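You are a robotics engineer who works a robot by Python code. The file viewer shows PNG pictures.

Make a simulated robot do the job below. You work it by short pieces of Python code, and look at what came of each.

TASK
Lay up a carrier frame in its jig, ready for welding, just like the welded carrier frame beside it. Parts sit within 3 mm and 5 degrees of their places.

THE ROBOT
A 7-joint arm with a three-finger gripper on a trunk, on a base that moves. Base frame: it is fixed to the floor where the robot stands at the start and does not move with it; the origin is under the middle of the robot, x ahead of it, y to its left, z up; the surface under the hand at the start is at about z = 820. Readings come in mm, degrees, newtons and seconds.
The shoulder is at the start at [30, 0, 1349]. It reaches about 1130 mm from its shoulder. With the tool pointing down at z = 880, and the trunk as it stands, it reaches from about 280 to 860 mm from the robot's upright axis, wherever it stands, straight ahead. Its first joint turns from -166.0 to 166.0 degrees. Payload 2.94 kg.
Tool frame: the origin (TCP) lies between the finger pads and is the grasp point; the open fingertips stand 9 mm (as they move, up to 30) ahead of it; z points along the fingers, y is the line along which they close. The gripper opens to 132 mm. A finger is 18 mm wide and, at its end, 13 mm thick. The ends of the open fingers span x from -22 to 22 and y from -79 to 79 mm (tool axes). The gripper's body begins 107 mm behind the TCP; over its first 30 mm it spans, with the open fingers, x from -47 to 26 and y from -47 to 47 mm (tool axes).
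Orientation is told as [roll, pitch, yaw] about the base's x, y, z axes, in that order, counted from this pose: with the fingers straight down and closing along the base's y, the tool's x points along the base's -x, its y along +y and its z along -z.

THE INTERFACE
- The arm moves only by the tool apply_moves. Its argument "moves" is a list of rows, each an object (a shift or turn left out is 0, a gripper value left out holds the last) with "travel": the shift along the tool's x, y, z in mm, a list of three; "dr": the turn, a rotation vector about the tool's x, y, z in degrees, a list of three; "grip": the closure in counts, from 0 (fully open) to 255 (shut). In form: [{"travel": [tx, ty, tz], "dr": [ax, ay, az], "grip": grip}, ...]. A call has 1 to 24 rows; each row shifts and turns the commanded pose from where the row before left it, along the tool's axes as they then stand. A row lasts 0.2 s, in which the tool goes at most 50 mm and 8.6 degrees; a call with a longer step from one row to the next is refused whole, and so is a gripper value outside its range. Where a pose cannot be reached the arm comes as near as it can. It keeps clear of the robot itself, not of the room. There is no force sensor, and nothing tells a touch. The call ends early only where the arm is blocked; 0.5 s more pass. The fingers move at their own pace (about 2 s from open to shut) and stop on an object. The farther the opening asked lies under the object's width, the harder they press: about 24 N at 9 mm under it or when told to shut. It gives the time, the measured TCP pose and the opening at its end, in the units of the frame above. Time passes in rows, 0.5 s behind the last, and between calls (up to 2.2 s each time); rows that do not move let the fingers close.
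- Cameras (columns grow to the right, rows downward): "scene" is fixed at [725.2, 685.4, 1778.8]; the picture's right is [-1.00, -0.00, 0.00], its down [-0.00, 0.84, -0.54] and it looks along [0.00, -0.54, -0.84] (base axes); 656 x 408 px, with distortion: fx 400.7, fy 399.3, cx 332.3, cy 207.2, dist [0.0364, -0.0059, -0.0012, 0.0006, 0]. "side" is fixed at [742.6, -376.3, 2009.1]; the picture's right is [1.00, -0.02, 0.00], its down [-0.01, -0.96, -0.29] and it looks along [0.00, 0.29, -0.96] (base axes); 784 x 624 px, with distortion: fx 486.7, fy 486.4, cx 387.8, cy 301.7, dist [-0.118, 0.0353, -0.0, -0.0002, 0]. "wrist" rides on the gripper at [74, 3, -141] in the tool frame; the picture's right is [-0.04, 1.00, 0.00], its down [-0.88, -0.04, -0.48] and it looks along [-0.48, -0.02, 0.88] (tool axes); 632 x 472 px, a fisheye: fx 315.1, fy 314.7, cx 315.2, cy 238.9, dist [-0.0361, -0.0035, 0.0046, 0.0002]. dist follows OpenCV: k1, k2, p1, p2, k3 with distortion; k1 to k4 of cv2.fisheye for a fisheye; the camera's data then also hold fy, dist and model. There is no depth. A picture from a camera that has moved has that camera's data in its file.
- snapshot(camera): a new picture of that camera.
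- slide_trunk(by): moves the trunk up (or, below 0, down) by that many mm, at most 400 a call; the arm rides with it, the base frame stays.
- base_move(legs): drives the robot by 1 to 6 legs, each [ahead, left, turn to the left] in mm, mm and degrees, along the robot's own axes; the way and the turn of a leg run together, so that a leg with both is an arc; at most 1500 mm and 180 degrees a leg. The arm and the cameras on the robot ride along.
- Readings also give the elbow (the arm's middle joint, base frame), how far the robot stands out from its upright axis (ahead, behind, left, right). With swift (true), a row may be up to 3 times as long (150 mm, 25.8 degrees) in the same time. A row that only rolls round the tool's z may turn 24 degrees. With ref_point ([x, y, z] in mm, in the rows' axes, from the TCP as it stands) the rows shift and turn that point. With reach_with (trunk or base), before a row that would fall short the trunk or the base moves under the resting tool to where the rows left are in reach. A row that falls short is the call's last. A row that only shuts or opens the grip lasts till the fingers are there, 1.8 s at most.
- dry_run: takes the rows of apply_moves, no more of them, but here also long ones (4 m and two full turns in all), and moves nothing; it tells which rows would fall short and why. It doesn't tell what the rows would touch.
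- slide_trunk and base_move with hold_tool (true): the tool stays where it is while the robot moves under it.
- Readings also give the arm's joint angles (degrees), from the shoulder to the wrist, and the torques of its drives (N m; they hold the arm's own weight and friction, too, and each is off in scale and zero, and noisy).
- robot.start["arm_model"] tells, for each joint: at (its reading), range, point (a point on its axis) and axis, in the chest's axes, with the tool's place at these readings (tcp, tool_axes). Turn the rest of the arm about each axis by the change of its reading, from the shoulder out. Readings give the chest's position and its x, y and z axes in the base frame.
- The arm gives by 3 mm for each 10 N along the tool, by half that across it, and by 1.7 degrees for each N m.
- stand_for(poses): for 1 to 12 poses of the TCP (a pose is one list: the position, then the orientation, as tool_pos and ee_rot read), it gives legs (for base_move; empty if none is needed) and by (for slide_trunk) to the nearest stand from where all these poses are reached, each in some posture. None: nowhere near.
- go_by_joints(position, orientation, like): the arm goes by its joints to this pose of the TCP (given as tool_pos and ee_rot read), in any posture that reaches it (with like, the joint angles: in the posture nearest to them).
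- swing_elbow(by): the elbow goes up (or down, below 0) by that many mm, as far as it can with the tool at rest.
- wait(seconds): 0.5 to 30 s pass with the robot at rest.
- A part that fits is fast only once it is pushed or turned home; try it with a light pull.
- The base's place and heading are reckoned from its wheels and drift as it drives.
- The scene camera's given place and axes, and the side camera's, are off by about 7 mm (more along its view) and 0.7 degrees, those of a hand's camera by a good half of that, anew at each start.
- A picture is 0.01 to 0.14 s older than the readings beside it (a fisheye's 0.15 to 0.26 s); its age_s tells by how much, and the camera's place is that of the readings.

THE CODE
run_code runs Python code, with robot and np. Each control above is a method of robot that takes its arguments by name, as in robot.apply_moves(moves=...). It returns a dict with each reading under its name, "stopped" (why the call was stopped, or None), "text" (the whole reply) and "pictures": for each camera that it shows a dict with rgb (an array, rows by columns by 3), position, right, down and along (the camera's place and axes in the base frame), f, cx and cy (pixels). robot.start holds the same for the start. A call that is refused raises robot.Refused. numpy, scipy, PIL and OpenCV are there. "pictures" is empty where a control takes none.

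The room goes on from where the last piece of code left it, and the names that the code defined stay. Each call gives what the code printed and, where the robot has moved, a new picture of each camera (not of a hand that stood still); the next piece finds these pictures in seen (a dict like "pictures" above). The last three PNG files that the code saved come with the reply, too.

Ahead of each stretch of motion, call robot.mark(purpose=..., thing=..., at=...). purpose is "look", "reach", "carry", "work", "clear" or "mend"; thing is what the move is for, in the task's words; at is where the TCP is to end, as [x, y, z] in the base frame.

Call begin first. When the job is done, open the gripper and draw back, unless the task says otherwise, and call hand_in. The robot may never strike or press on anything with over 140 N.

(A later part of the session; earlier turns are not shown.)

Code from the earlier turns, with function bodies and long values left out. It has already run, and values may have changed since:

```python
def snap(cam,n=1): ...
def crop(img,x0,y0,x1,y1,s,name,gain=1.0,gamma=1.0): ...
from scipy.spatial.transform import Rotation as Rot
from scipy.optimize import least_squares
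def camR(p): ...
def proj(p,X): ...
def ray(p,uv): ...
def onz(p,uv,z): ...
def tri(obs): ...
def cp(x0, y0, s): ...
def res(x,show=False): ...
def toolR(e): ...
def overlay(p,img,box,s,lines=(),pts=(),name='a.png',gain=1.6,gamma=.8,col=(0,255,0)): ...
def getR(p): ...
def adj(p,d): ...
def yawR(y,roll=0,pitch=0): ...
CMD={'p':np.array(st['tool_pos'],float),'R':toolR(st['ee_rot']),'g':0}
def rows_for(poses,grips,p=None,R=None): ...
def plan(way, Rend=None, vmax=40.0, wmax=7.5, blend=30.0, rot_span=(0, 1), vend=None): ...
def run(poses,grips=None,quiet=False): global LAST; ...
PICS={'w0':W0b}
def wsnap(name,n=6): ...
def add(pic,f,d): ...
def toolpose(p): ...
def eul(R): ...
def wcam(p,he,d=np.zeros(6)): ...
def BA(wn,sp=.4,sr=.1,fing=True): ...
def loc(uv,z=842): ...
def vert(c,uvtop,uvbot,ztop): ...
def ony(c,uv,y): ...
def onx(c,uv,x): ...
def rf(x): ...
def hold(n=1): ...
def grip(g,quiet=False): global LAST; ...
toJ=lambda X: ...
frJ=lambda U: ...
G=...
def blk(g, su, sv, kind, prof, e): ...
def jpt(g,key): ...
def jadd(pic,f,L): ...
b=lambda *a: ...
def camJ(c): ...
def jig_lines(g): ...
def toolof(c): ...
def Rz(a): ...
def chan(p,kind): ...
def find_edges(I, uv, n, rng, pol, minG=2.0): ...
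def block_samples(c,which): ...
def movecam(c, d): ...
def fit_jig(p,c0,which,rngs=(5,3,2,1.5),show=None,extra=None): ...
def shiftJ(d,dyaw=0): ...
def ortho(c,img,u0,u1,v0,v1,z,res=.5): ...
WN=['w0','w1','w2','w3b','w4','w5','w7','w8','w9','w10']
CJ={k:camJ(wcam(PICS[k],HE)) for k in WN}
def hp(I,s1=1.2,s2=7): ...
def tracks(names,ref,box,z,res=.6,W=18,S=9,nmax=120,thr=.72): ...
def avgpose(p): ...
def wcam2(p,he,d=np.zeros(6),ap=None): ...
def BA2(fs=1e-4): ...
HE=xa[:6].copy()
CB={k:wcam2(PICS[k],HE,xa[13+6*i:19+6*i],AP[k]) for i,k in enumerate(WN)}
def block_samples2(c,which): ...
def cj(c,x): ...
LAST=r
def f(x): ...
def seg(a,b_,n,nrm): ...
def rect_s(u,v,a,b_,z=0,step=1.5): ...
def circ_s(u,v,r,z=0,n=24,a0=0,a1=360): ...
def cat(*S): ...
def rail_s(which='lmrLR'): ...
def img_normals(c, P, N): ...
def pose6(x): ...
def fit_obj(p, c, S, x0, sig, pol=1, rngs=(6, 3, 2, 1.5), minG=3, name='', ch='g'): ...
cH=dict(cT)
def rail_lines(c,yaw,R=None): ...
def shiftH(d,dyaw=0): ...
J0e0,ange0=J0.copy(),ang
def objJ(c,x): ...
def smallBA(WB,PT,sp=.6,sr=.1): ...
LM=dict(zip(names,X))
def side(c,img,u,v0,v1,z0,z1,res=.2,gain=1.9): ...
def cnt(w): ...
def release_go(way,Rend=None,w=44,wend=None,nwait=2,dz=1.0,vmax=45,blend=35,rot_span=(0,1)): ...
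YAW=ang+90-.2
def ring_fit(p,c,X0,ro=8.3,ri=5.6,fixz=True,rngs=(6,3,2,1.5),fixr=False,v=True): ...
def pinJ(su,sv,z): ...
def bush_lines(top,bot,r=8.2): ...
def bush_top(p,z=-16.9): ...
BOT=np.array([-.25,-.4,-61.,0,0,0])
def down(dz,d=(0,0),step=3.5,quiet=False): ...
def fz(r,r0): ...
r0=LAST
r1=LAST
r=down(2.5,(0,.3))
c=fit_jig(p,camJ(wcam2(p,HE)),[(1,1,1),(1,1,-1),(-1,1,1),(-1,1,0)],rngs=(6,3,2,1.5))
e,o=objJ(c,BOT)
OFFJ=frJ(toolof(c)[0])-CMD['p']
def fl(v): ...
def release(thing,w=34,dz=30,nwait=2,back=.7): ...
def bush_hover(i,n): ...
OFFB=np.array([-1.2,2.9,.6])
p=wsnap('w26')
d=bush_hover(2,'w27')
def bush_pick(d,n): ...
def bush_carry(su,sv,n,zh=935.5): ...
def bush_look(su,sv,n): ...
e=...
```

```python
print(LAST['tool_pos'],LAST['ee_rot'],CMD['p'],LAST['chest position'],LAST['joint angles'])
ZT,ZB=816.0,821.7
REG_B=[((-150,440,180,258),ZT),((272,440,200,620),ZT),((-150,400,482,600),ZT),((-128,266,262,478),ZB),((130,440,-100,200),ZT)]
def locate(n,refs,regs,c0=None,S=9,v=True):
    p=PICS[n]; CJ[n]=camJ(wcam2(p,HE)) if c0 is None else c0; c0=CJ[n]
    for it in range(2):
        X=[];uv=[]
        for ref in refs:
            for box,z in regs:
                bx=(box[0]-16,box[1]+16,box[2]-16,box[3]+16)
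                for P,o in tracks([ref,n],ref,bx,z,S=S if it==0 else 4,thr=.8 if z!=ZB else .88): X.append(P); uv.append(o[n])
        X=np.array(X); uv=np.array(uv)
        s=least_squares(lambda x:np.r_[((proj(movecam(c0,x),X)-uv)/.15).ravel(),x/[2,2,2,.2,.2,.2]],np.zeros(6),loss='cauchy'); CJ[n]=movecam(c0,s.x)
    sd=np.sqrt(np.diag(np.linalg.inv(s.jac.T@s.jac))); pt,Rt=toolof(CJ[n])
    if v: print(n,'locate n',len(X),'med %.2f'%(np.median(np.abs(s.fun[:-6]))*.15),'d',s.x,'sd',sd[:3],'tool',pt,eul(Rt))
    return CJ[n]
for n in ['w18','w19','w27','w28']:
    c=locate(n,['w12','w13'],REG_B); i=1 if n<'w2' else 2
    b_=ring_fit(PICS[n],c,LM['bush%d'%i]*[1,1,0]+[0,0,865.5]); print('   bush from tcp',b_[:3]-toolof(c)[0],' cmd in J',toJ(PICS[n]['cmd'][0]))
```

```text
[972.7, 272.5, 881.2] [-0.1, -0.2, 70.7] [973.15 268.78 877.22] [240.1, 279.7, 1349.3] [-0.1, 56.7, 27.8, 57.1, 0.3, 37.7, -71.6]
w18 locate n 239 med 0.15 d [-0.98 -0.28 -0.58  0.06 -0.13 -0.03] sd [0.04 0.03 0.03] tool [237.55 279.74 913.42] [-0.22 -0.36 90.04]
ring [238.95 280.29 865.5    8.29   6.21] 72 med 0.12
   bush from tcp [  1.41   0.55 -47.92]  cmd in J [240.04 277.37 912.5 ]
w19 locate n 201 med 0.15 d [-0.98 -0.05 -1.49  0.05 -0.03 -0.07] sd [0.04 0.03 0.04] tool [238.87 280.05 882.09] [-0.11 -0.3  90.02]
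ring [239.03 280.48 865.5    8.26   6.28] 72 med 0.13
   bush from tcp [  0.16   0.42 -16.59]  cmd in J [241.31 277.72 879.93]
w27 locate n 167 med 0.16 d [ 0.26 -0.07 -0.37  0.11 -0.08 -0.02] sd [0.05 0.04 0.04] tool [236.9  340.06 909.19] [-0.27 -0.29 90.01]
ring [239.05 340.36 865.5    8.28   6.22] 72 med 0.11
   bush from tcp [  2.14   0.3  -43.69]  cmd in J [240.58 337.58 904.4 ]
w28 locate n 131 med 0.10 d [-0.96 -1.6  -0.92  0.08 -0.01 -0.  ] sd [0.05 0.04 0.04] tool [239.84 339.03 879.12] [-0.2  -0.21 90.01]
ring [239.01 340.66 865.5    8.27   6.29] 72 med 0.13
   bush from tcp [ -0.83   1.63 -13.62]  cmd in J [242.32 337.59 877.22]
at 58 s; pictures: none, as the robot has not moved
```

```python
def plan(way,Rend=None,vmax=40.,wmax=7.5,blend=30.,rot_span=(0,1),ramp=4.0):
    P=[CMD['p']]+[np.array(w,float) for w in way]
    pts=[P[0]]
    for i in range(1,len(P)-1):
        a,b,c=P[i-1:i+2]; la=np.linalg.norm(b-a)+1e-9; lc=np.linalg.norm(c-b)+1e-9
        r1=min(blend,la*(.5 if i>1 else .6)); r2=min(blend,lc*(.5 if i<len(P)-2 else .6))
        s_=b+(a-b)/la*r1; e=b+(c-b)/lc*r2
        for t in np.linspace(0,1,12): pts.append((1-t)**2*s_+2*t*(1-t)*b+t*t*e)
    pts.append(P[-1]); pts=np.array(pts)
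    S=np.r_[0,np.cumsum(np.linalg.norm(np.diff(pts,axis=0),axis=1)+1e-9)]
    Ra=CMD['R']; Rend=Ra if Rend is None else Rend
    rv=Rot.from_matrix(Ra.T@Rend).as_rotvec()
    for n in range(1,200):
        k=np.arange(n); w=np.minimum(1,np.minimum((k+.8)/2.5,((n-k-.3)/ramp)**1.3)); f=np.r_[0,np.cumsum(w)]/w.sum()
        g=np.clip((f-rot_span[0])/(rot_span[1]-rot_span[0]),0,1)
        if np.diff(f).max()*S[-1]<=vmax and np.diff(g).max()*np.degrees(np.linalg.norm(rv))<=wmax: break
    return [(np.array([np.interp(a*S[-1],S,pts[:,k]) for k in range(3)]),Ra@Rot.from_rotvec(rv*b).as_matrix()) for a,b in zip(f[1:],g[1:])]
q,Q=shiftJ([0,1.4,2.3]); r=run([(q,Q)]*5,cnt(6))
def bush_carry(su,sv,n,zh=935.5):
    tg=frJ(pinJ(su,sv,zh))-OFFJ*[1,1,.6]
    robot.mark(purpose='carry',thing='bush',at=fl(frJ(pinJ(su,sv,890))))
    poses=plan([np.r_[CMD['p'][:2],962],np.r_[tg[:2],962],tg],vmax=40,blend=35,ramp=5); 
    r=run(poses+[poses[-1]]*2); return bush_look(su,sv,n)
if 15<r['opening']<19: e=bush_carry(1,-1,'w29')
```

```text
5 rows t 59.3 pos [971.7, 272.6, 882.5] rot [0.0, -0.1, 70.7] open 17.3 err [-1.91  2.5   2.98] [ 0.09 -0.03  0.25] 
 joints [-0.2, 56.5, 27.8, 57.2, 0.2, 37.9, -71.5] tq [2.03, -38.23, -21.81, -13.8, 0.03, 0.06, 0.03] base [228.8, 277.3, -0.7] chest [240.1, 279.8, 1349.3]
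21 rows t 64.5 pos [674.1, -118.0, 933.0] rot [0.0, -0.2, 70.7] open 17.3 err [ 0.13  2.15 -0.17] [ 0.19 -0.07  0.25] 
 joints [43.2, 33.9, 39.3, 81.3, 0.7, 25.2, -115.3] tq [1.83, -30.48, -20.0, -11.95, 0.07, 0.21, -0.02] base [228.8, 277.3, -0.7] chest [236.2, 274.6, 1348.2]
jig fit n 92 / 213 med px 0.25 d [-0.12 -0.11 -0.36 -0.03 -0.09  0.12] tool [  87.36 -126.61  932.7 ] [-0.14 -0.11 90.19]
ring [ -0.38   0.97 -16.9    8.32   6.28] 72 med 0.16
bottom [  87.26 -126.89  871.7 ] off [-0.39 -1.89 42.9 ] [ 0.11 -0.14  0.19]
at 65 s; pictures: scene, wrist, side, a.png, b.png
```

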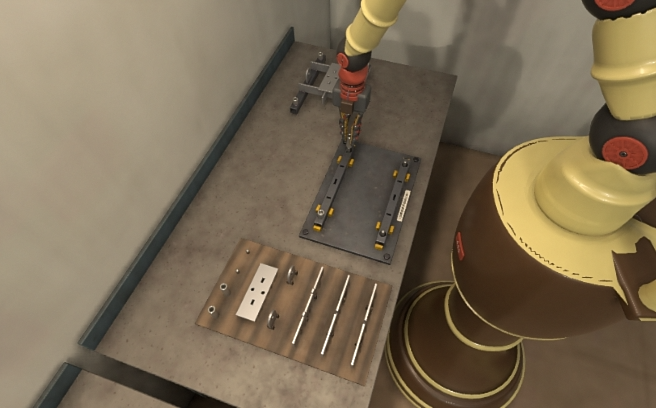

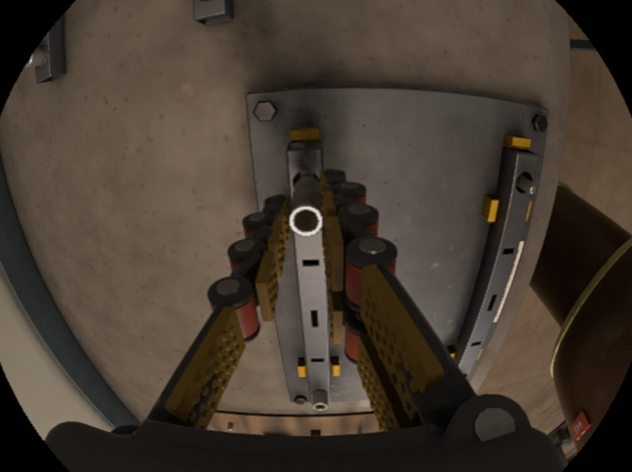

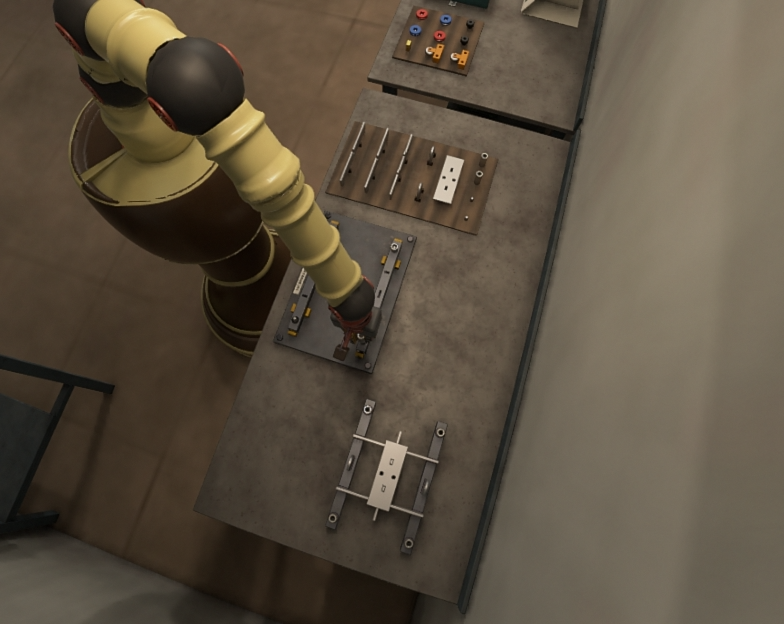

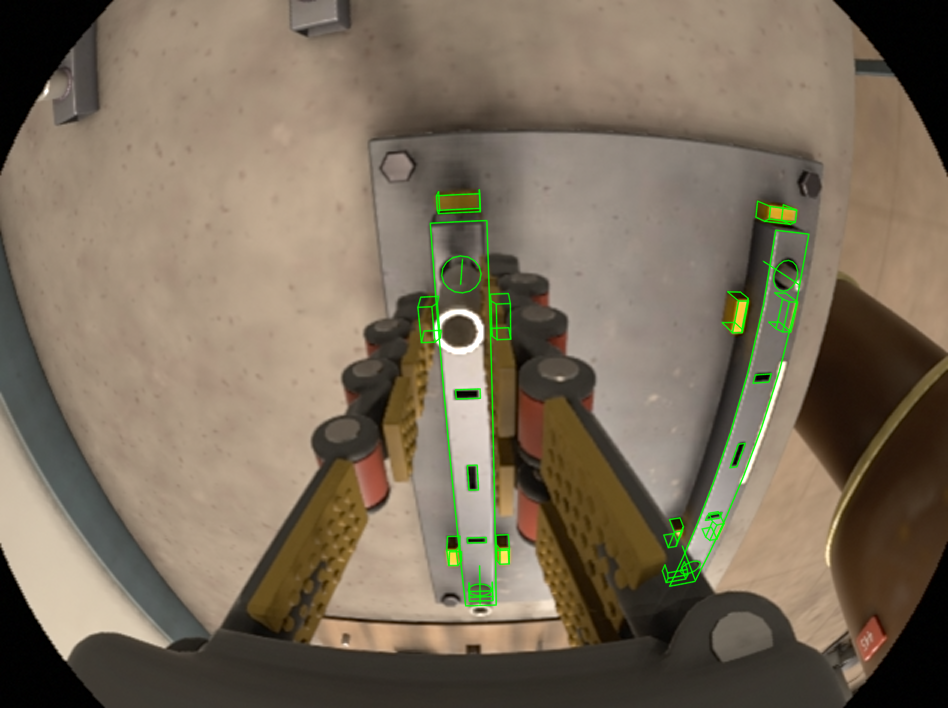

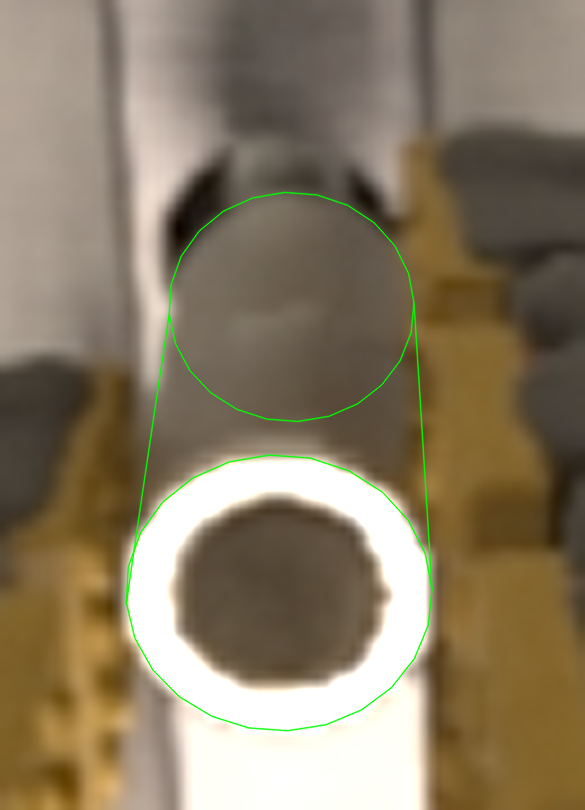

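```python
Rj0=Rz(ange0)
for k in WN:
    q=dict(CB[k]); q['position']=(CB[k]['position']-J0e0)@Rj0; q['R']=Rj0.T@CB[k]['R']; CJ[k]=q
REG_J=[((-62,62,-175,175),828.8),((140,330,-200,200),816.7),((-150,330,-260,-200),816.7)]
c=locate('w29',['w10','w7','w1'],REG_J)
c2=fit_jig(PICS['w29'],c,[(1,-1,0),(-1,-1,1),(-1,-1,0),(1,1,1),(1,1,-1)],rngs=(2,1.5))
for n in ['w21','w22','w25']: locate(n,['w10','w7','w1'],REG_J)
```

```text
w29 locate n 214 med 0.11 d [-0.74 -0.18 -0.55  0.02 -0.07  0.01] sd [0.06 0.05 0.05] tool [  86.73 -126.67  932.51] [-0.12 -0.16 90.07]
jig fit n 107 / 149 med px 0.27 d [ 0.12 -0.79 -0.33  0.14 -0.05 -0.05] tool [  86.86 -127.46  932.18] [-0.17 -0.3  90.03]
w21 locate n 120 med 0.10 d [ 0.2   0.87 -0.38 -0.14  0.04 -0.12] sd [0.1  0.09 0.1 ] tool [ 85.19 126.42 942.1 ] [ 0.  -0.1 90. ]
w22 locate n 115 med 0.09 d [ 0.98  0.77  0.83 -0.13 -0.01 -0.07] sd [0.09 0.08 0.08] tool [ 89.77 126.1  930.97] [ 0.01 -0.13 90.02]
w25 locate n 125 med 0.10 d [ 0.43 -0.35  1.74 -0.05 -0.09 -0.01] sd [0.06 0.05 0.09] tool [ 87.92 124.56 890.63] [-0.12 -0.3  90.12]
at 65 s; pictures: none, as the robot has not moved
```

```python
BOT=np.array([-.2,-.6,-59.5,0,0,0])
def bush_where(su,sv,n):
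    p=wsnap(n,8); c=locate(n,['w10','w7','w1'],REG_J); top=bush_top(p); e,o=objJ(c,BOT); print('bottom',e,'off',e-pinJ(su,sv,828.8),o); return e
def onto_pin(su,sv,e,k=.85):
    d=pinJ(su,sv,856.5)-e; q,Q=shiftJ(d*[k,k,1]); a=np.r_[q[:2],CMD['p'][2]-1]; zs=np.linspace(a[2],q[2],max(3,int((a[2]-q[2])/3.5)+1))
    return run([(a,Q)]+[(np.r_[q[:2],z],Q) for z in zs[1:]]+[(q,Q)])
e=np.array([86.7,-127.4,873.]); r0=LAST
r=onto_pin(1,-1,e); print('fz',fz(r,r0)); e=bush_where(1,-1,'w30')
```

```text
6 rows t 65.8 pos [675.4, -117.5, 916.7] rot [0.2, -0.3, 70.7] open 17.3 err [-0.01  1.    0.03] [0.35 0.09 0.25] 
 joints [43.0, 35.9, 39.4, 80.0, 0.5, 24.7, -115.0] tq [1.72, -32.64, -20.95, -12.89, 0.26, -0.44, -0.02] base [228.8, 277.3, -0.7] chest [236.0, 274.5, 1348.2]
fz -3.8308520010069116
w30 locate n 217 med 0.12 d [ 0.33  0.58  1.94 -0.11  0.01  0.02] sd [0.06 0.05 0.05] tool [  88.85 -124.54  918.56] [ 0.12 -0.13 90.07]
ring [ -0.38   0.97 -16.9    8.31   6.29] 72 med 0.15
bottom [  88.52 -125.    859.06] off [ 0.87 -0.   30.26] [0.13 0.12 0.07]
at 66 s; pictures: scene, wrist, side
```

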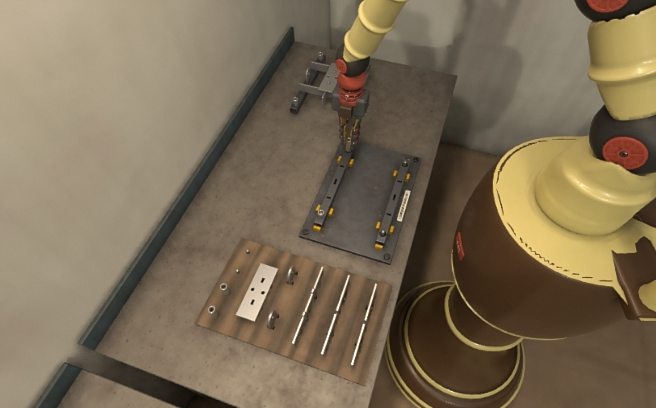

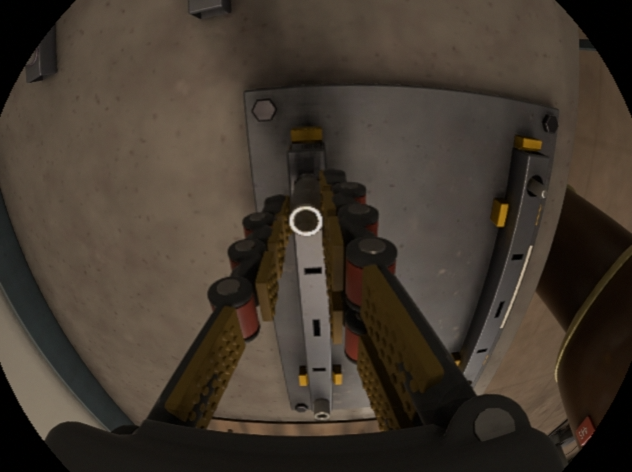

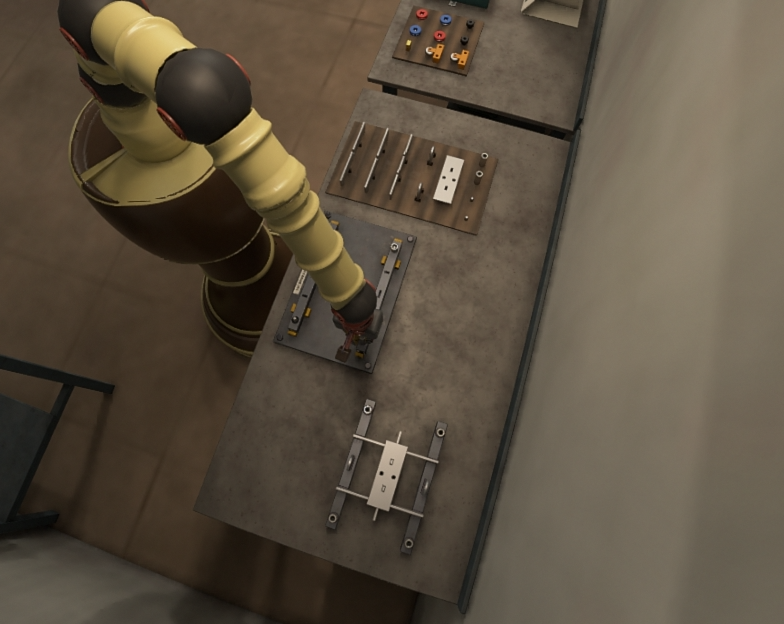

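```python
def bush_home(su,sv,e,n,r0,d=None):
    off=e-pinJ(su,sv,828.8); d=-off[:2]*.8 if d is None else d; first=e[2]-848.5
    r=down(first,d); f1=fz(r,r0); print('fz',f1)
    if f1>5: print('JAM?'); return bush_where(su,sv,n)
    r=down(19.7,step=5); print('fz',fz(r,r0))
    return bush_where(su,sv,n)
e=bush_home(1,-1,e,'w31',r0)
```

```text
4 rows t 67.0 pos [674.4, -118.2, 905.6] rot [-0.2, -0.3, 70.7] open 17.3 err [-0.35  0.06 -0.52] [ 0.22 -0.29  0.25] 
 joints [43.1, 36.9, 39.8, 79.4, 0.8, 23.6, -115.4] tq [1.64, -32.41, -19.87, -11.61, -0.06, -0.15, 0.06] base [228.8, 277.3, -0.7] chest [236.3, 274.4, 1348.2]
fz -3.4263960229869355
4 rows t 68.1 pos [675.1, -117.3, 889.1] rot [-0.1, -0.2, 70.7] open 17.3 err [0.35 0.96 2.68] [ 0.16 -0.16  0.25] 
 joints [43.1, 39.0, 40.1, 78.1, 0.8, 22.6, -115.3] tq [1.94, -32.36, -19.32, -11.15, 0.14, -0.11, -0.08] base [228.8, 277.3, -0.7] chest [236.4, 274.4, 1348.2]
fz -3.338535120297044
w31 locate n 212 med 0.12 d [0.18 0.11 1.53 0.   0.01 0.04] sd [0.05 0.03 0.04] tool [  88.44 -125.26  889.79] [-0.08 -0.19 90.09]
ring [ -0.39   0.94 -16.9    8.3    6.3 ] 72 med 0.16
bottom [  88.32 -125.66  830.29] off [ 0.67 -0.66  1.49] [ 0.19 -0.08  0.09]
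at 68 s; pictures: scene, wrist, side
```

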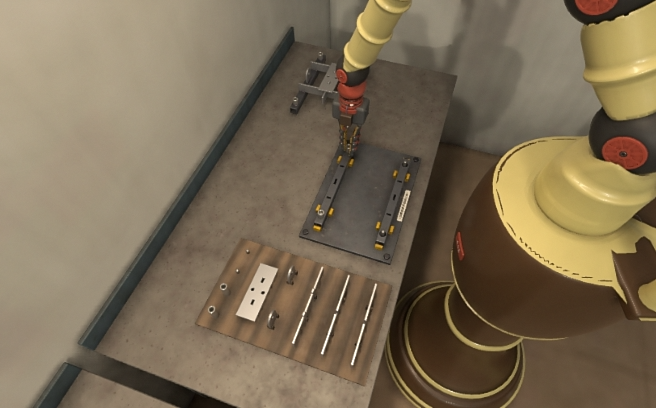

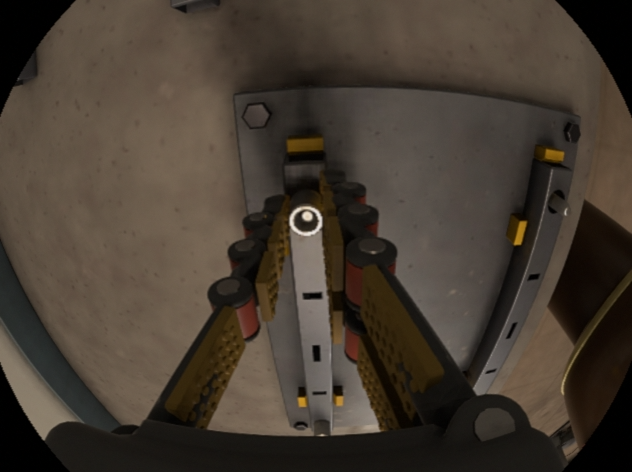

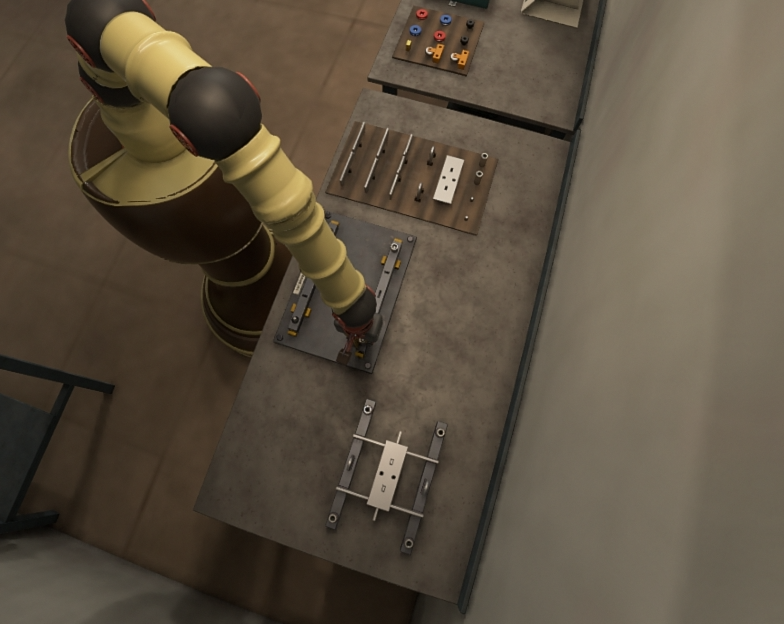

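```python
r1=LAST; r=down(2.2); print('fz',fz(r,r1)); e=bush_where(1,-1,'w32')
def bush_hover(i,n):
    X=LM['bush%d'%i]; tg=frJ([X[0]+.4+2.6,X[1]+.4-2.2,903-2.])
    robot.mark(purpose='reach',thing='bush',at=fl(frJ([X[0],X[1],882])))
    poses=plan([np.r_[CMD['p'][:2],940],tg+[-6,-6,35],tg],yawR(YAW),vmax=40,blend=30,ramp=5); r=run(poses+[poses[-1]]*2,cnt(36))
    p=wsnap(n); c=locate(n,['w12','w13','w27'],REG_B); b_=ring_fit(p,c,X*[1,1,0]+[0,0,865.5]); d=b_[:3]-toolof(c)[0]; print('bush from tcp',d)
    return d
if e[2]<830.3:
    release('bush'); p=wsnap('w33'); crop(p['avg'],230,120,390,280,5,'a.png',1.5,.8)
    d=bush_hover(3,'w34')
```

```text
1 rows t 68.4 pos [675.3, -116.9, 889.0] rot [-0.1, -0.1, 70.7] open 17.3 err [0.55 1.36 4.78] [ 0.06 -0.13  0.25] 
 joints [43.0, 38.9, 40.2, 78.2, 0.6, 22.4, -115.0] tq [1.26, -28.27, -17.08, -10.39, 0.15, 0.02, 0.0] base [228.8, 277.3, -0.7] chest [235.9, 274.6, 1348.3]
fz 7.258072372085594
w32 locate n 212 med 0.12 d [-0.33  0.3  -0.16  0.09  0.03  0.12] sd [0.05 0.04 0.04] tool [  88.45 -125.21  888.14] [-0.11 -0.18 90.09]
ring [ -0.39   0.97 -16.9    8.3    6.29] 72 med 0.17
bottom [  88.36 -125.63  828.64] off [ 0.71 -0.63 -0.16] [ 0.18 -0.11  0.09]
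5 rows t 70.5 pos [675.6, -117.4, 913.9] rot [0.0, -0.1, 70.7] open 33.9 err [ 0.85  0.86 -1.02] [ 0.09 -0.03  0.25] 
 joints [43.0, 35.9, 39.7, 80.0, 0.5, 24.0, -115.0] tq [1.96, -31.1, -19.31, -10.98, 0.07, 0.22, 0.01] base [228.8, 277.3, -0.7] chest [236.3, 274.5, 1348.2]
21 rows t 75.6 pos [992.1, 328.2, 902.3] rot [0.0, -0.1, 70.7] open 36.0 err [-0.75  1.53  1.3 ] [ 0.09 -0.03  0.25] 
 joints [-4.7, 57.6, 25.7, 54.2, 0.2, 41.8, -66.9] tq [1.84, -38.11, -23.02, -15.08, -0.02, 0.19, 0.06] base [228.8, 277.3, -0.7] chest [240.1, 279.9, 1349.2]
w34 locate n 162 med 0.09 d [ 0.68 -0.27 -0.13  0.11 -0.19 -0.04] sd [0.05 0.04 0.04] tool [241.01 400.29 901.82] [-0.26 -0.19 89.96]
ring [239.   400.54 865.5    8.32   6.25] 72 med 0.13
bush from tcp [ -2.01   0.25 -36.32]
at 76 s; pictures: scene, wrist, side, a.png
```

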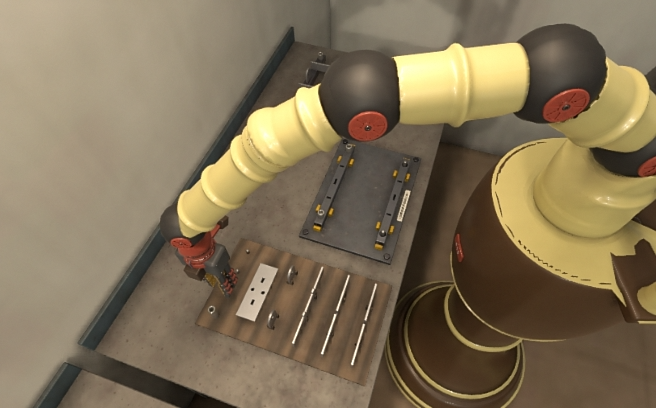

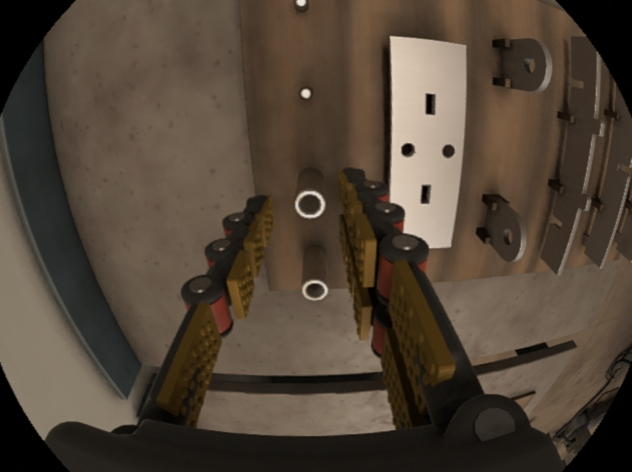

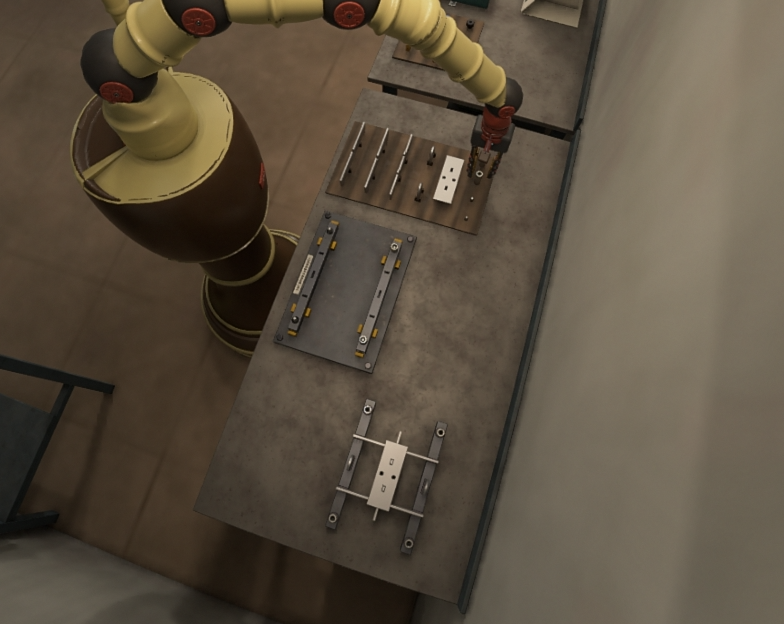

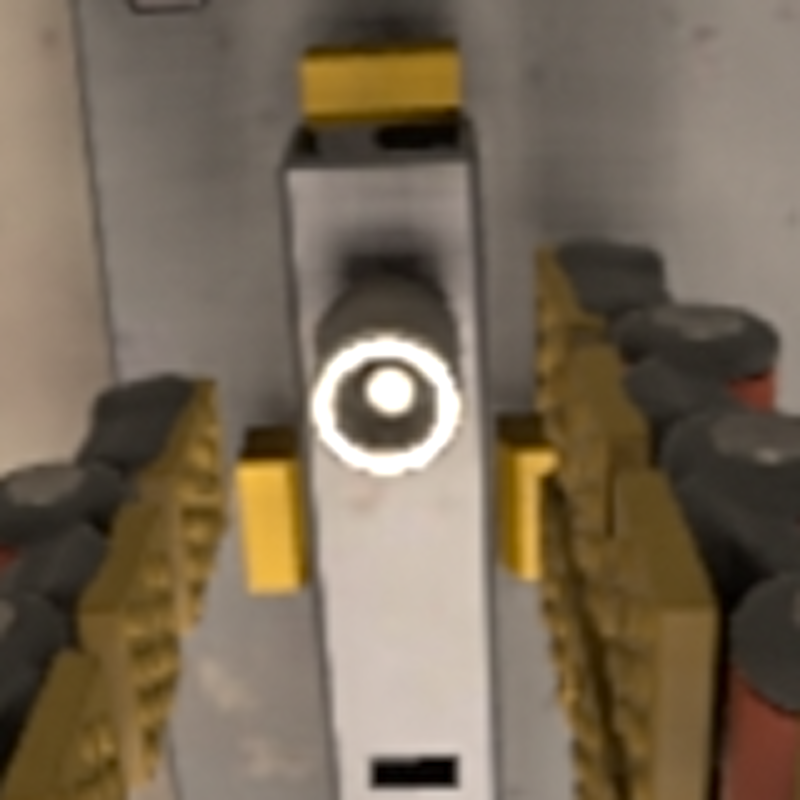

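```python
def bush_pick(d,n,i):
    q,Q=shiftJ(d*[.85,1,1]+[0,0,16]); poses=plan([q],Q,vmax=12); r=run(poses+[poses[-1]],quiet=True)
    p=wsnap(n); c=locate(n,['w12','w13','w27'],REG_B); b_=ring_fit(p,c,LM['bush%d'%i]*[1,1,0]+[0,0,865.5]); d=b_[:3]-toolof(c)[0]; print('bush from tcp',d)
    if np.hypot(*d[:2])>2.2 or abs(d[2]+16)>2.5: print('OFF CENTRE'); return None
    r=grip(cnt(6)); return d[2] if 15<r['opening']<19 else None
def bush_carry(su,sv,n,zt,off):
    global BOT
    BOT=np.array([-.4,-.2,zt-44.3,0,0,0])
    tg=frJ(pinJ(su,sv,873-BOT[2])-off)
    robot.mark(purpose='carry',thing='bush',at=fl(frJ(pinJ(su,sv,890))))
    poses=plan([np.r_[CMD['p'][:2],965],np.r_[tg[:2],965],tg],vmax=42,blend=35,ramp=5); 
    r=run(poses+[poses[-1]]*2); e=bush_where(su,sv,n); p=PICS[n]
    overlay(CJ[n],p['avg'],(200,60,440,330),4,jig_lines(G)+rail_lines(np.array([-G['U'],0,853.8]),90)+rail_lines(np.array([G['U'],0,853.8]),90),name='a.png')
    overlay(cH,p['avg'],(275,155,340,245),9,bush_lines(np.array([-.4,0,zt]),BOT[:3],8.6),name='b.png',gain=2.2)
    return e
for n in ['w21','w22','w25','w29','w30','w31']: print(n,toolof(CJ[n])[0]-toJ(PICS[n]['cmd'][0]))
zt=bush_pick(d,'w35',3)
if zt is not None: e=bush_carry(-1,-1,'w36',zt,np.array([-.3,.2,.5]))
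```

```text
w21 [-3.83  3.8   2.6 ]
w22 [-1.75  4.24  2.6 ]
w25 [-1.43  3.18  4.48]
w29 [-2.18  1.83 -0.66]
w30 [-0.88  1.93  1.88]
w31 [-0.59  1.21  3.38]
w35 locate n 150 med 0.09 d [-0.18 -0.59  1.25  0.12 -0.05  0.05] sd [0.04 0.04 0.05] tool [239.8  400.52 884.34] [-0.18 -0.16 89.95]
ring [239.08 400.63 865.5    8.25   6.32] 72 med 0.13
bush from tcp [ -0.72   0.11 -18.84]
OFF CENTRE
at 77 s; pictures: scene, wrist, side
```

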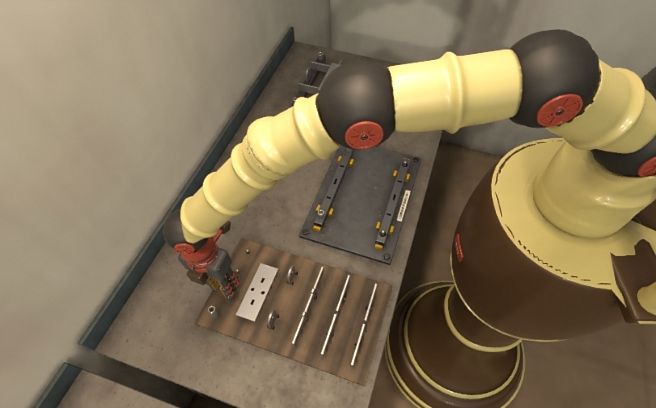

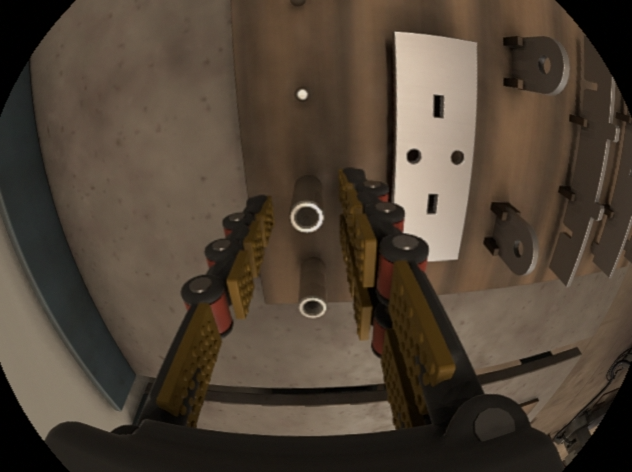

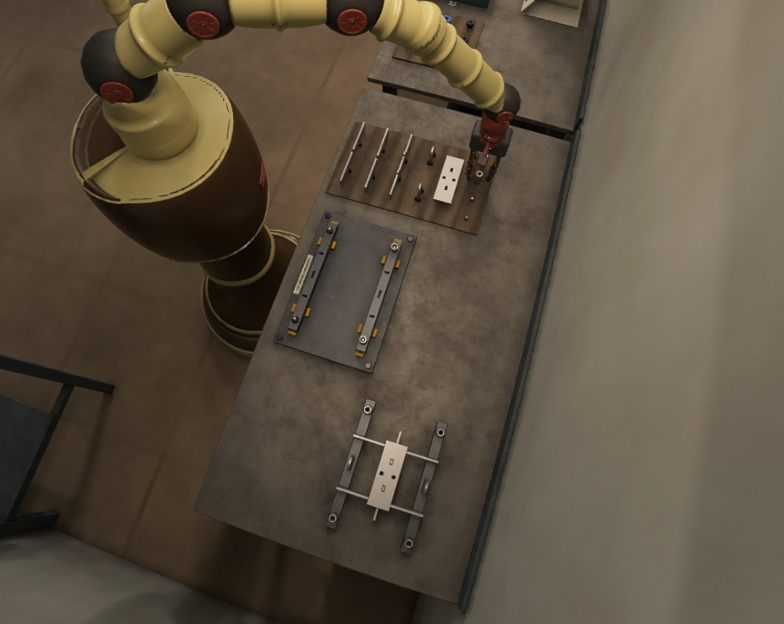

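```python
q,Q=shiftJ([-.3,0,-2]); r=run([(q,Q)]*5,cnt(6))
n='w35b'; p=wsnap(n); c=locate(n,['w12','w13','w27'],REG_B); zt=865.5-toolof(c)[0][2]; print(zt); bush_top(p,zt)
if 15<r['opening']<19: e=bush_carry(-1,-1,'w36',zt,np.array([-1,.8,1.]))
```

```text
5 rows t 77.6 pos [992.2, 328.2, 881.7] rot [-0.1, 0.0, 70.5] open 17.2 err [1.16 0.63 3.02] [-0.03 -0.09  0.05] 
 joints [-4.8, 59.9, 25.6, 52.9, 0.1, 41.1, -66.8] tq [1.98, -38.76, -22.92, -14.84, 0.05, 0.2, 0.03] base [228.8, 277.3, -0.7] chest [240.2, 280.1, 1349.2]
w35b locate n 133 med 0.08 d [ 0.25  0.26 -0.46  0.08 -0.1   0.09] sd [0.04 0.04 0.05] tool [240.17 400.83 881.34] [-0.2  -0.07 89.95]
-15.835058898495731
ring [ -0.11   0.11 -15.84   8.22   6.35] 70 med 0.12
23 rows t 83.0 pos [510.7, -57.1, 931.2] rot [0.0, -0.2, 70.8] open 17.2 err [ 1.48  2.33 -0.94] [ 0.19 -0.07  0.35] 
 joints [52.7, 19.3, 49.9, 100.4, 1.0, 10.3, -125.1] tq [2.34, -23.88, -16.2, -8.21, 0.05, 0.15, 0.03] base [228.8, 277.3, -0.7] chest [235.0, 274.9, 1347.8]
w36 locate n 334 med 0.07 d [-0.45 -0.91  0.97 -0.06 -0.03 -0.04] sd [0.05 0.05 0.1 ] tool [ -86.81 -124.09  932.81] [-0.08 -0.07 90.  ]
ring [ -0.11   0.53 -16.9    8.38   6.36] 72 med 0.16
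bottom [ -87.13 -124.22  872.68] off [ 0.52  0.78 43.88] [ 0.07 -0.08  0.  ]
at 83 s; pictures: scene, wrist, side, a.png, b.png
```

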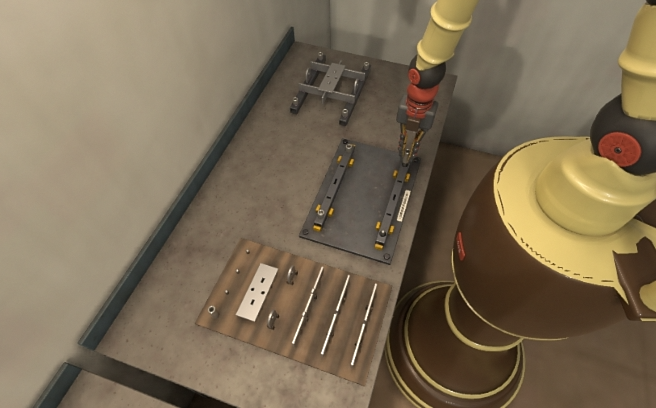

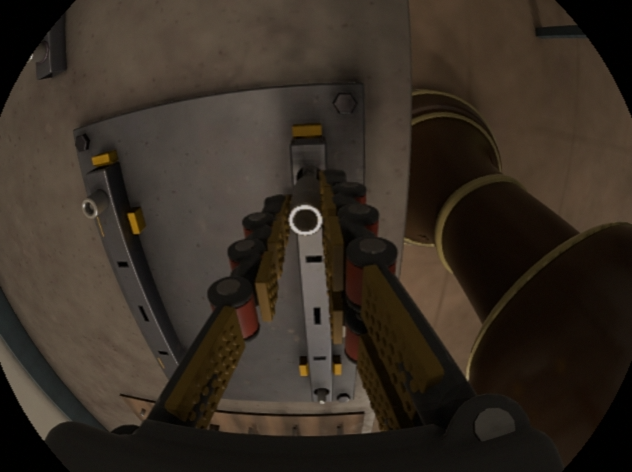

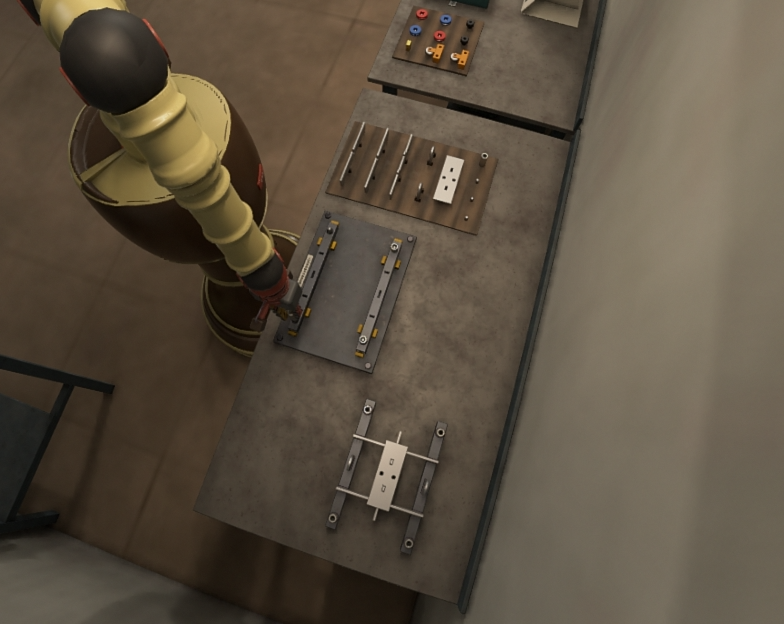

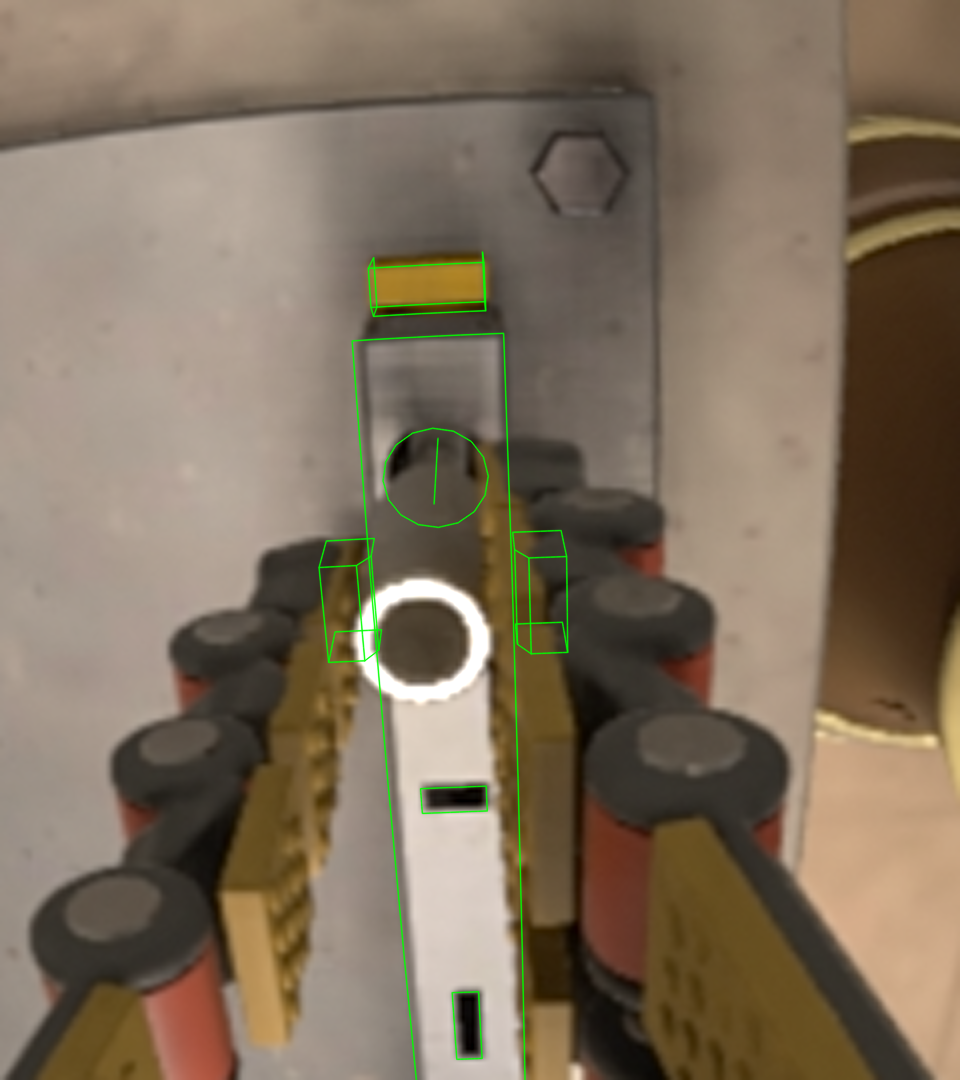

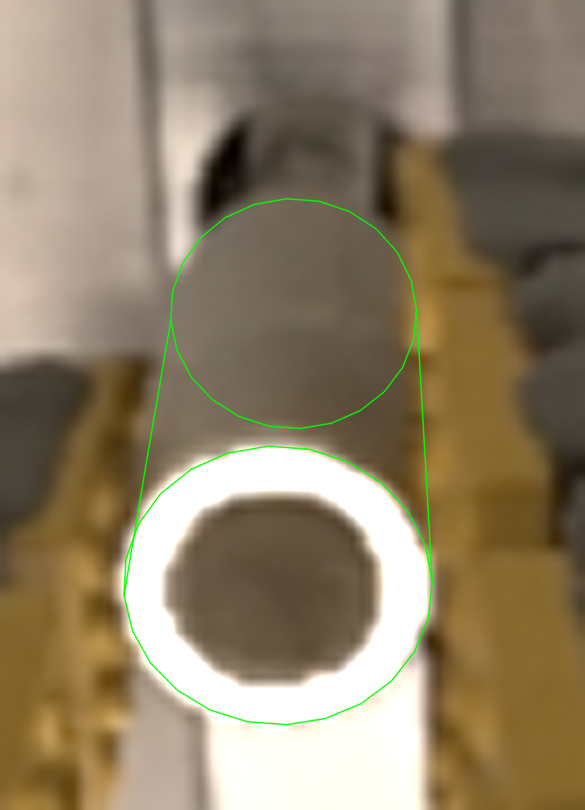

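```python
r0=LAST; r=onto_pin(-1,-1,e+[1.1,0,1.5]); print('fz',fz(r,r0)); e=bush_where(-1,-1,'w37')
if fz(r,r0)<4 and np.hypot(*(e-pinJ(-1,-1,0))[:2])<1.5:
    e=bush_home(-1,-1,e-[0,0,0],'w38',r)
```

```text
6 rows t 84.2 pos [509.7, -58.8, 915.7] rot [-0.3, -0.1, 70.6] open 17.2 err [2.   0.79 1.24] [-0.01 -0.32  0.15] 
 joints [53.1, 21.4, 50.7, 98.8, 1.9, 8.9, -126.5] tq [2.58, -24.4, -15.89, -7.5, -0.06, 0.26, 0.05] base [228.8, 277.3, -0.7] chest [235.3, 274.7, 1347.8]
fz -1.278027996127607
w37 locate n 318 med 0.06 d [-0.85  0.23  1.26  0.01  0.17  0.13] sd [0.05 0.05 0.1 ] tool [ -87.48 -124.61  916.39] [-0.1  -0.11 90.1 ]
ring [ -0.13   0.52 -16.9    8.39   6.36] 72 med 0.17
bottom [ -87.77 -124.7   856.25] off [-0.12  0.3  27.45] [ 0.11 -0.1   0.1 ]
3 rows t 85.1 pos [508.2, -58.4, 907.6] rot [-0.2, -0.2, 70.6] open 17.2 err [0.49 1.46 0.89] [ 0.12 -0.26  0.15] 
 joints [53.2, 22.5, 51.0, 97.9, 2.1, 8.5, -126.7] tq [2.94, -24.01, -16.25, -7.93, 0.0, 0.0, 0.01] base [228.8, 277.3, -0.7] chest [235.4, 274.9, 1347.8]
fz 0.9612842901026024
4 rows t 86.2 pos [509.5, -58.1, 887.7] rot [-0.3, 0.0, 70.6] open 17.2 err [1.79 1.76 0.69] [-0.1  -0.28  0.15] 
 joints [53.1, 24.8, 51.9, 96.3, 2.1, 6.6, -126.7] tq [2.45, -23.6, -13.89, -5.47, -0.37, 0.75, 0.31] base [228.8, 277.3, -0.7] chest [235.4, 274.5, 1347.9]
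fz 1.9704851841042046
w38 locate n 267 med 0.08 d [-0.    0.19  3.25 -0.09  0.11  0.02] sd [0.05 0.05 0.11] tool [ -87.78 -124.18  890.87] [-0.18  0.08 90.01]
ring [ -0.27   0.57 -16.9    8.38   6.36] 72 med 0.13
bottom [ -87.99 -124.47  830.74] off [-0.34  0.53  1.94] [-0.08 -0.18  0.01]
at 86 s; pictures: scene, wrist, side
```

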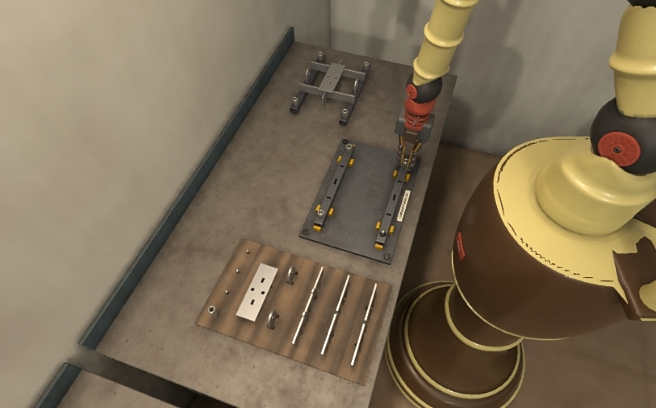

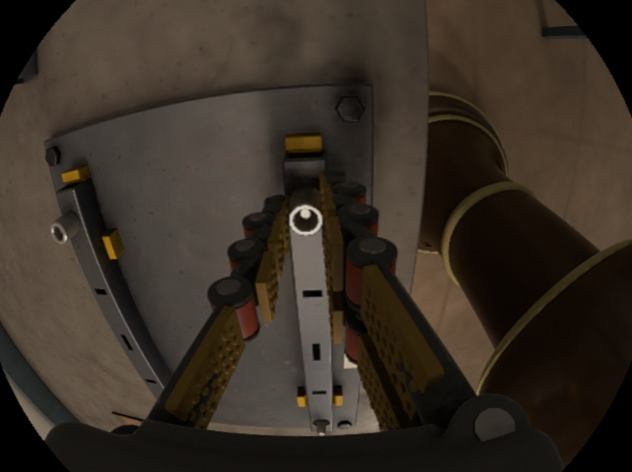

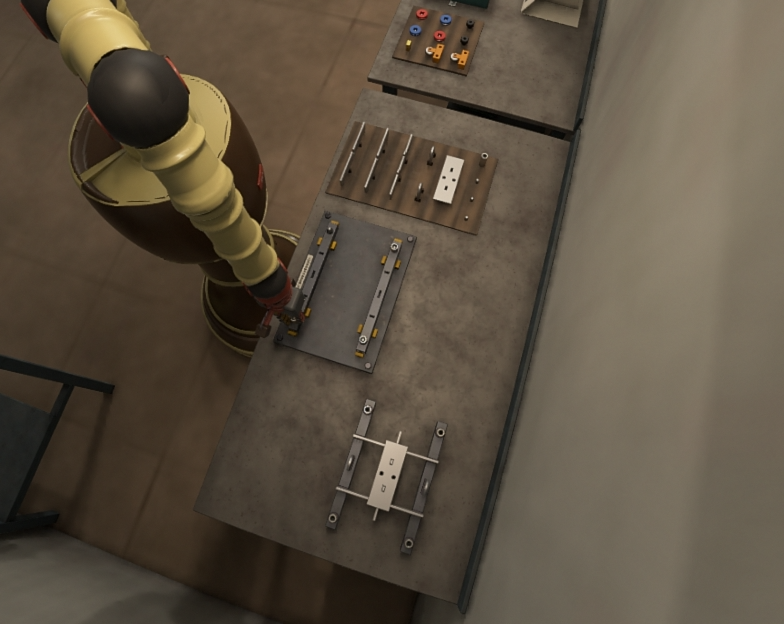

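```python
r1=LAST; r=down(1.5); print('fz',fz(r,r1)); e=bush_where(-1,-1,'w39')
def bush_hover(i,n):
    X=LM['bush%d'%i]; tg=frJ([X[0]+.4+.9,X[1]+.3-1.6,903-1.])
    robot.mark(purpose='reach',thing='bush',at=fl(frJ([X[0],X[1],882])))
    poses=plan([np.r_[CMD['p'][:2],945],tg+[-6,-6,40],tg],yawR(YAW),vmax=44,blend=30,ramp=5); r=run(poses+[poses[-1]]*2,cnt(36))
    p=wsnap(n); c=locate(n,['w12','w34','w27'],REG_B); b_=ring_fit(p,c,X*[1,1,0]+[0,0,865.5]); d=b_[:3]-toolof(c)[0]; print('bush from tcp',d)
    return d
if e[2]<830.3:
    release('bush'); p=wsnap('w40'); crop(p['avg'],230,120,390,280,5,'a.png',1.5,.8)
    d=bush_hover(4,'w41')
```

```text
1 rows t 86.5 pos [509.6, -58.0, 887.6] rot [-0.2, 0.1, 70.7] open 17.2 err [1.89 1.86 2.09] [-0.16 -0.16  0.25] 
 joints [52.9, 24.9, 51.8, 96.3, 1.1, 6.6, -125.4] tq [1.66, -19.68, -11.74, -5.62, 0.02, 0.73, 0.07] base [228.8, 277.3, -0.7] chest [234.7, 274.9, 1348.0]
fz 9.637798634516276
w39 locate n 247 med 0.07 d [-0.09 -0.1   0.28  0.1  -0.02  0.08] sd [0.05 0.05 0.11] tool [ -87.9  -124.46  887.7 ] [-0.25  0.02 90.06]
ring [ -0.3    0.69 -16.9    8.34   6.33] 72 med 0.14
bottom [ -88.04 -124.68  827.57] off [-0.39  0.32 -1.23] [-0.02 -0.25  0.06]
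5 rows t 88.6 pos [508.3, -58.4, 914.8] rot [0.0, -0.5, 70.6] open 33.7 err [ 0.59  1.46 -1.41] [ 0.47 -0.17  0.15] 
 joints [53.2, 21.3, 50.7, 98.7, 2.7, 9.3, -127.3] tq [2.5, -23.91, -15.72, -7.47, 0.12, 0.22, 0.0] base [228.8, 277.3, -0.7] chest [235.2, 274.8, 1347.9]
22 rows t 93.9 pos [1011.0, 386.1, 904.5] rot [0.0, -0.1, 70.5] open 36.2 err [-0.54  1.75  2.5 ] [ 0.09 -0.03  0.05] 
 joints [-9.0, 61.5, 23.2, 49.1, 0.2, 45.6, -62.5] tq [1.96, -39.94, -23.05, -15.28, 0.09, 0.12, 0.01] base [228.8, 277.3, -0.7] chest [239.6, 280.2, 1347.2]
w41 locate n 141 med 0.06 d [ 0.28  2.05  0.19  0.09 -0.14 -0.  ] sd [0.05 0.06 0.03] tool [238.9  463.75 904.03] [-0.2  -0.21 89.82]
ring [239.05 460.72 865.5    8.28   6.25] 72 med 0.14
bush from tcp [  0.15  -3.03 -38.53]
at 94 s; pictures: scene, wrist, side, a.png
```

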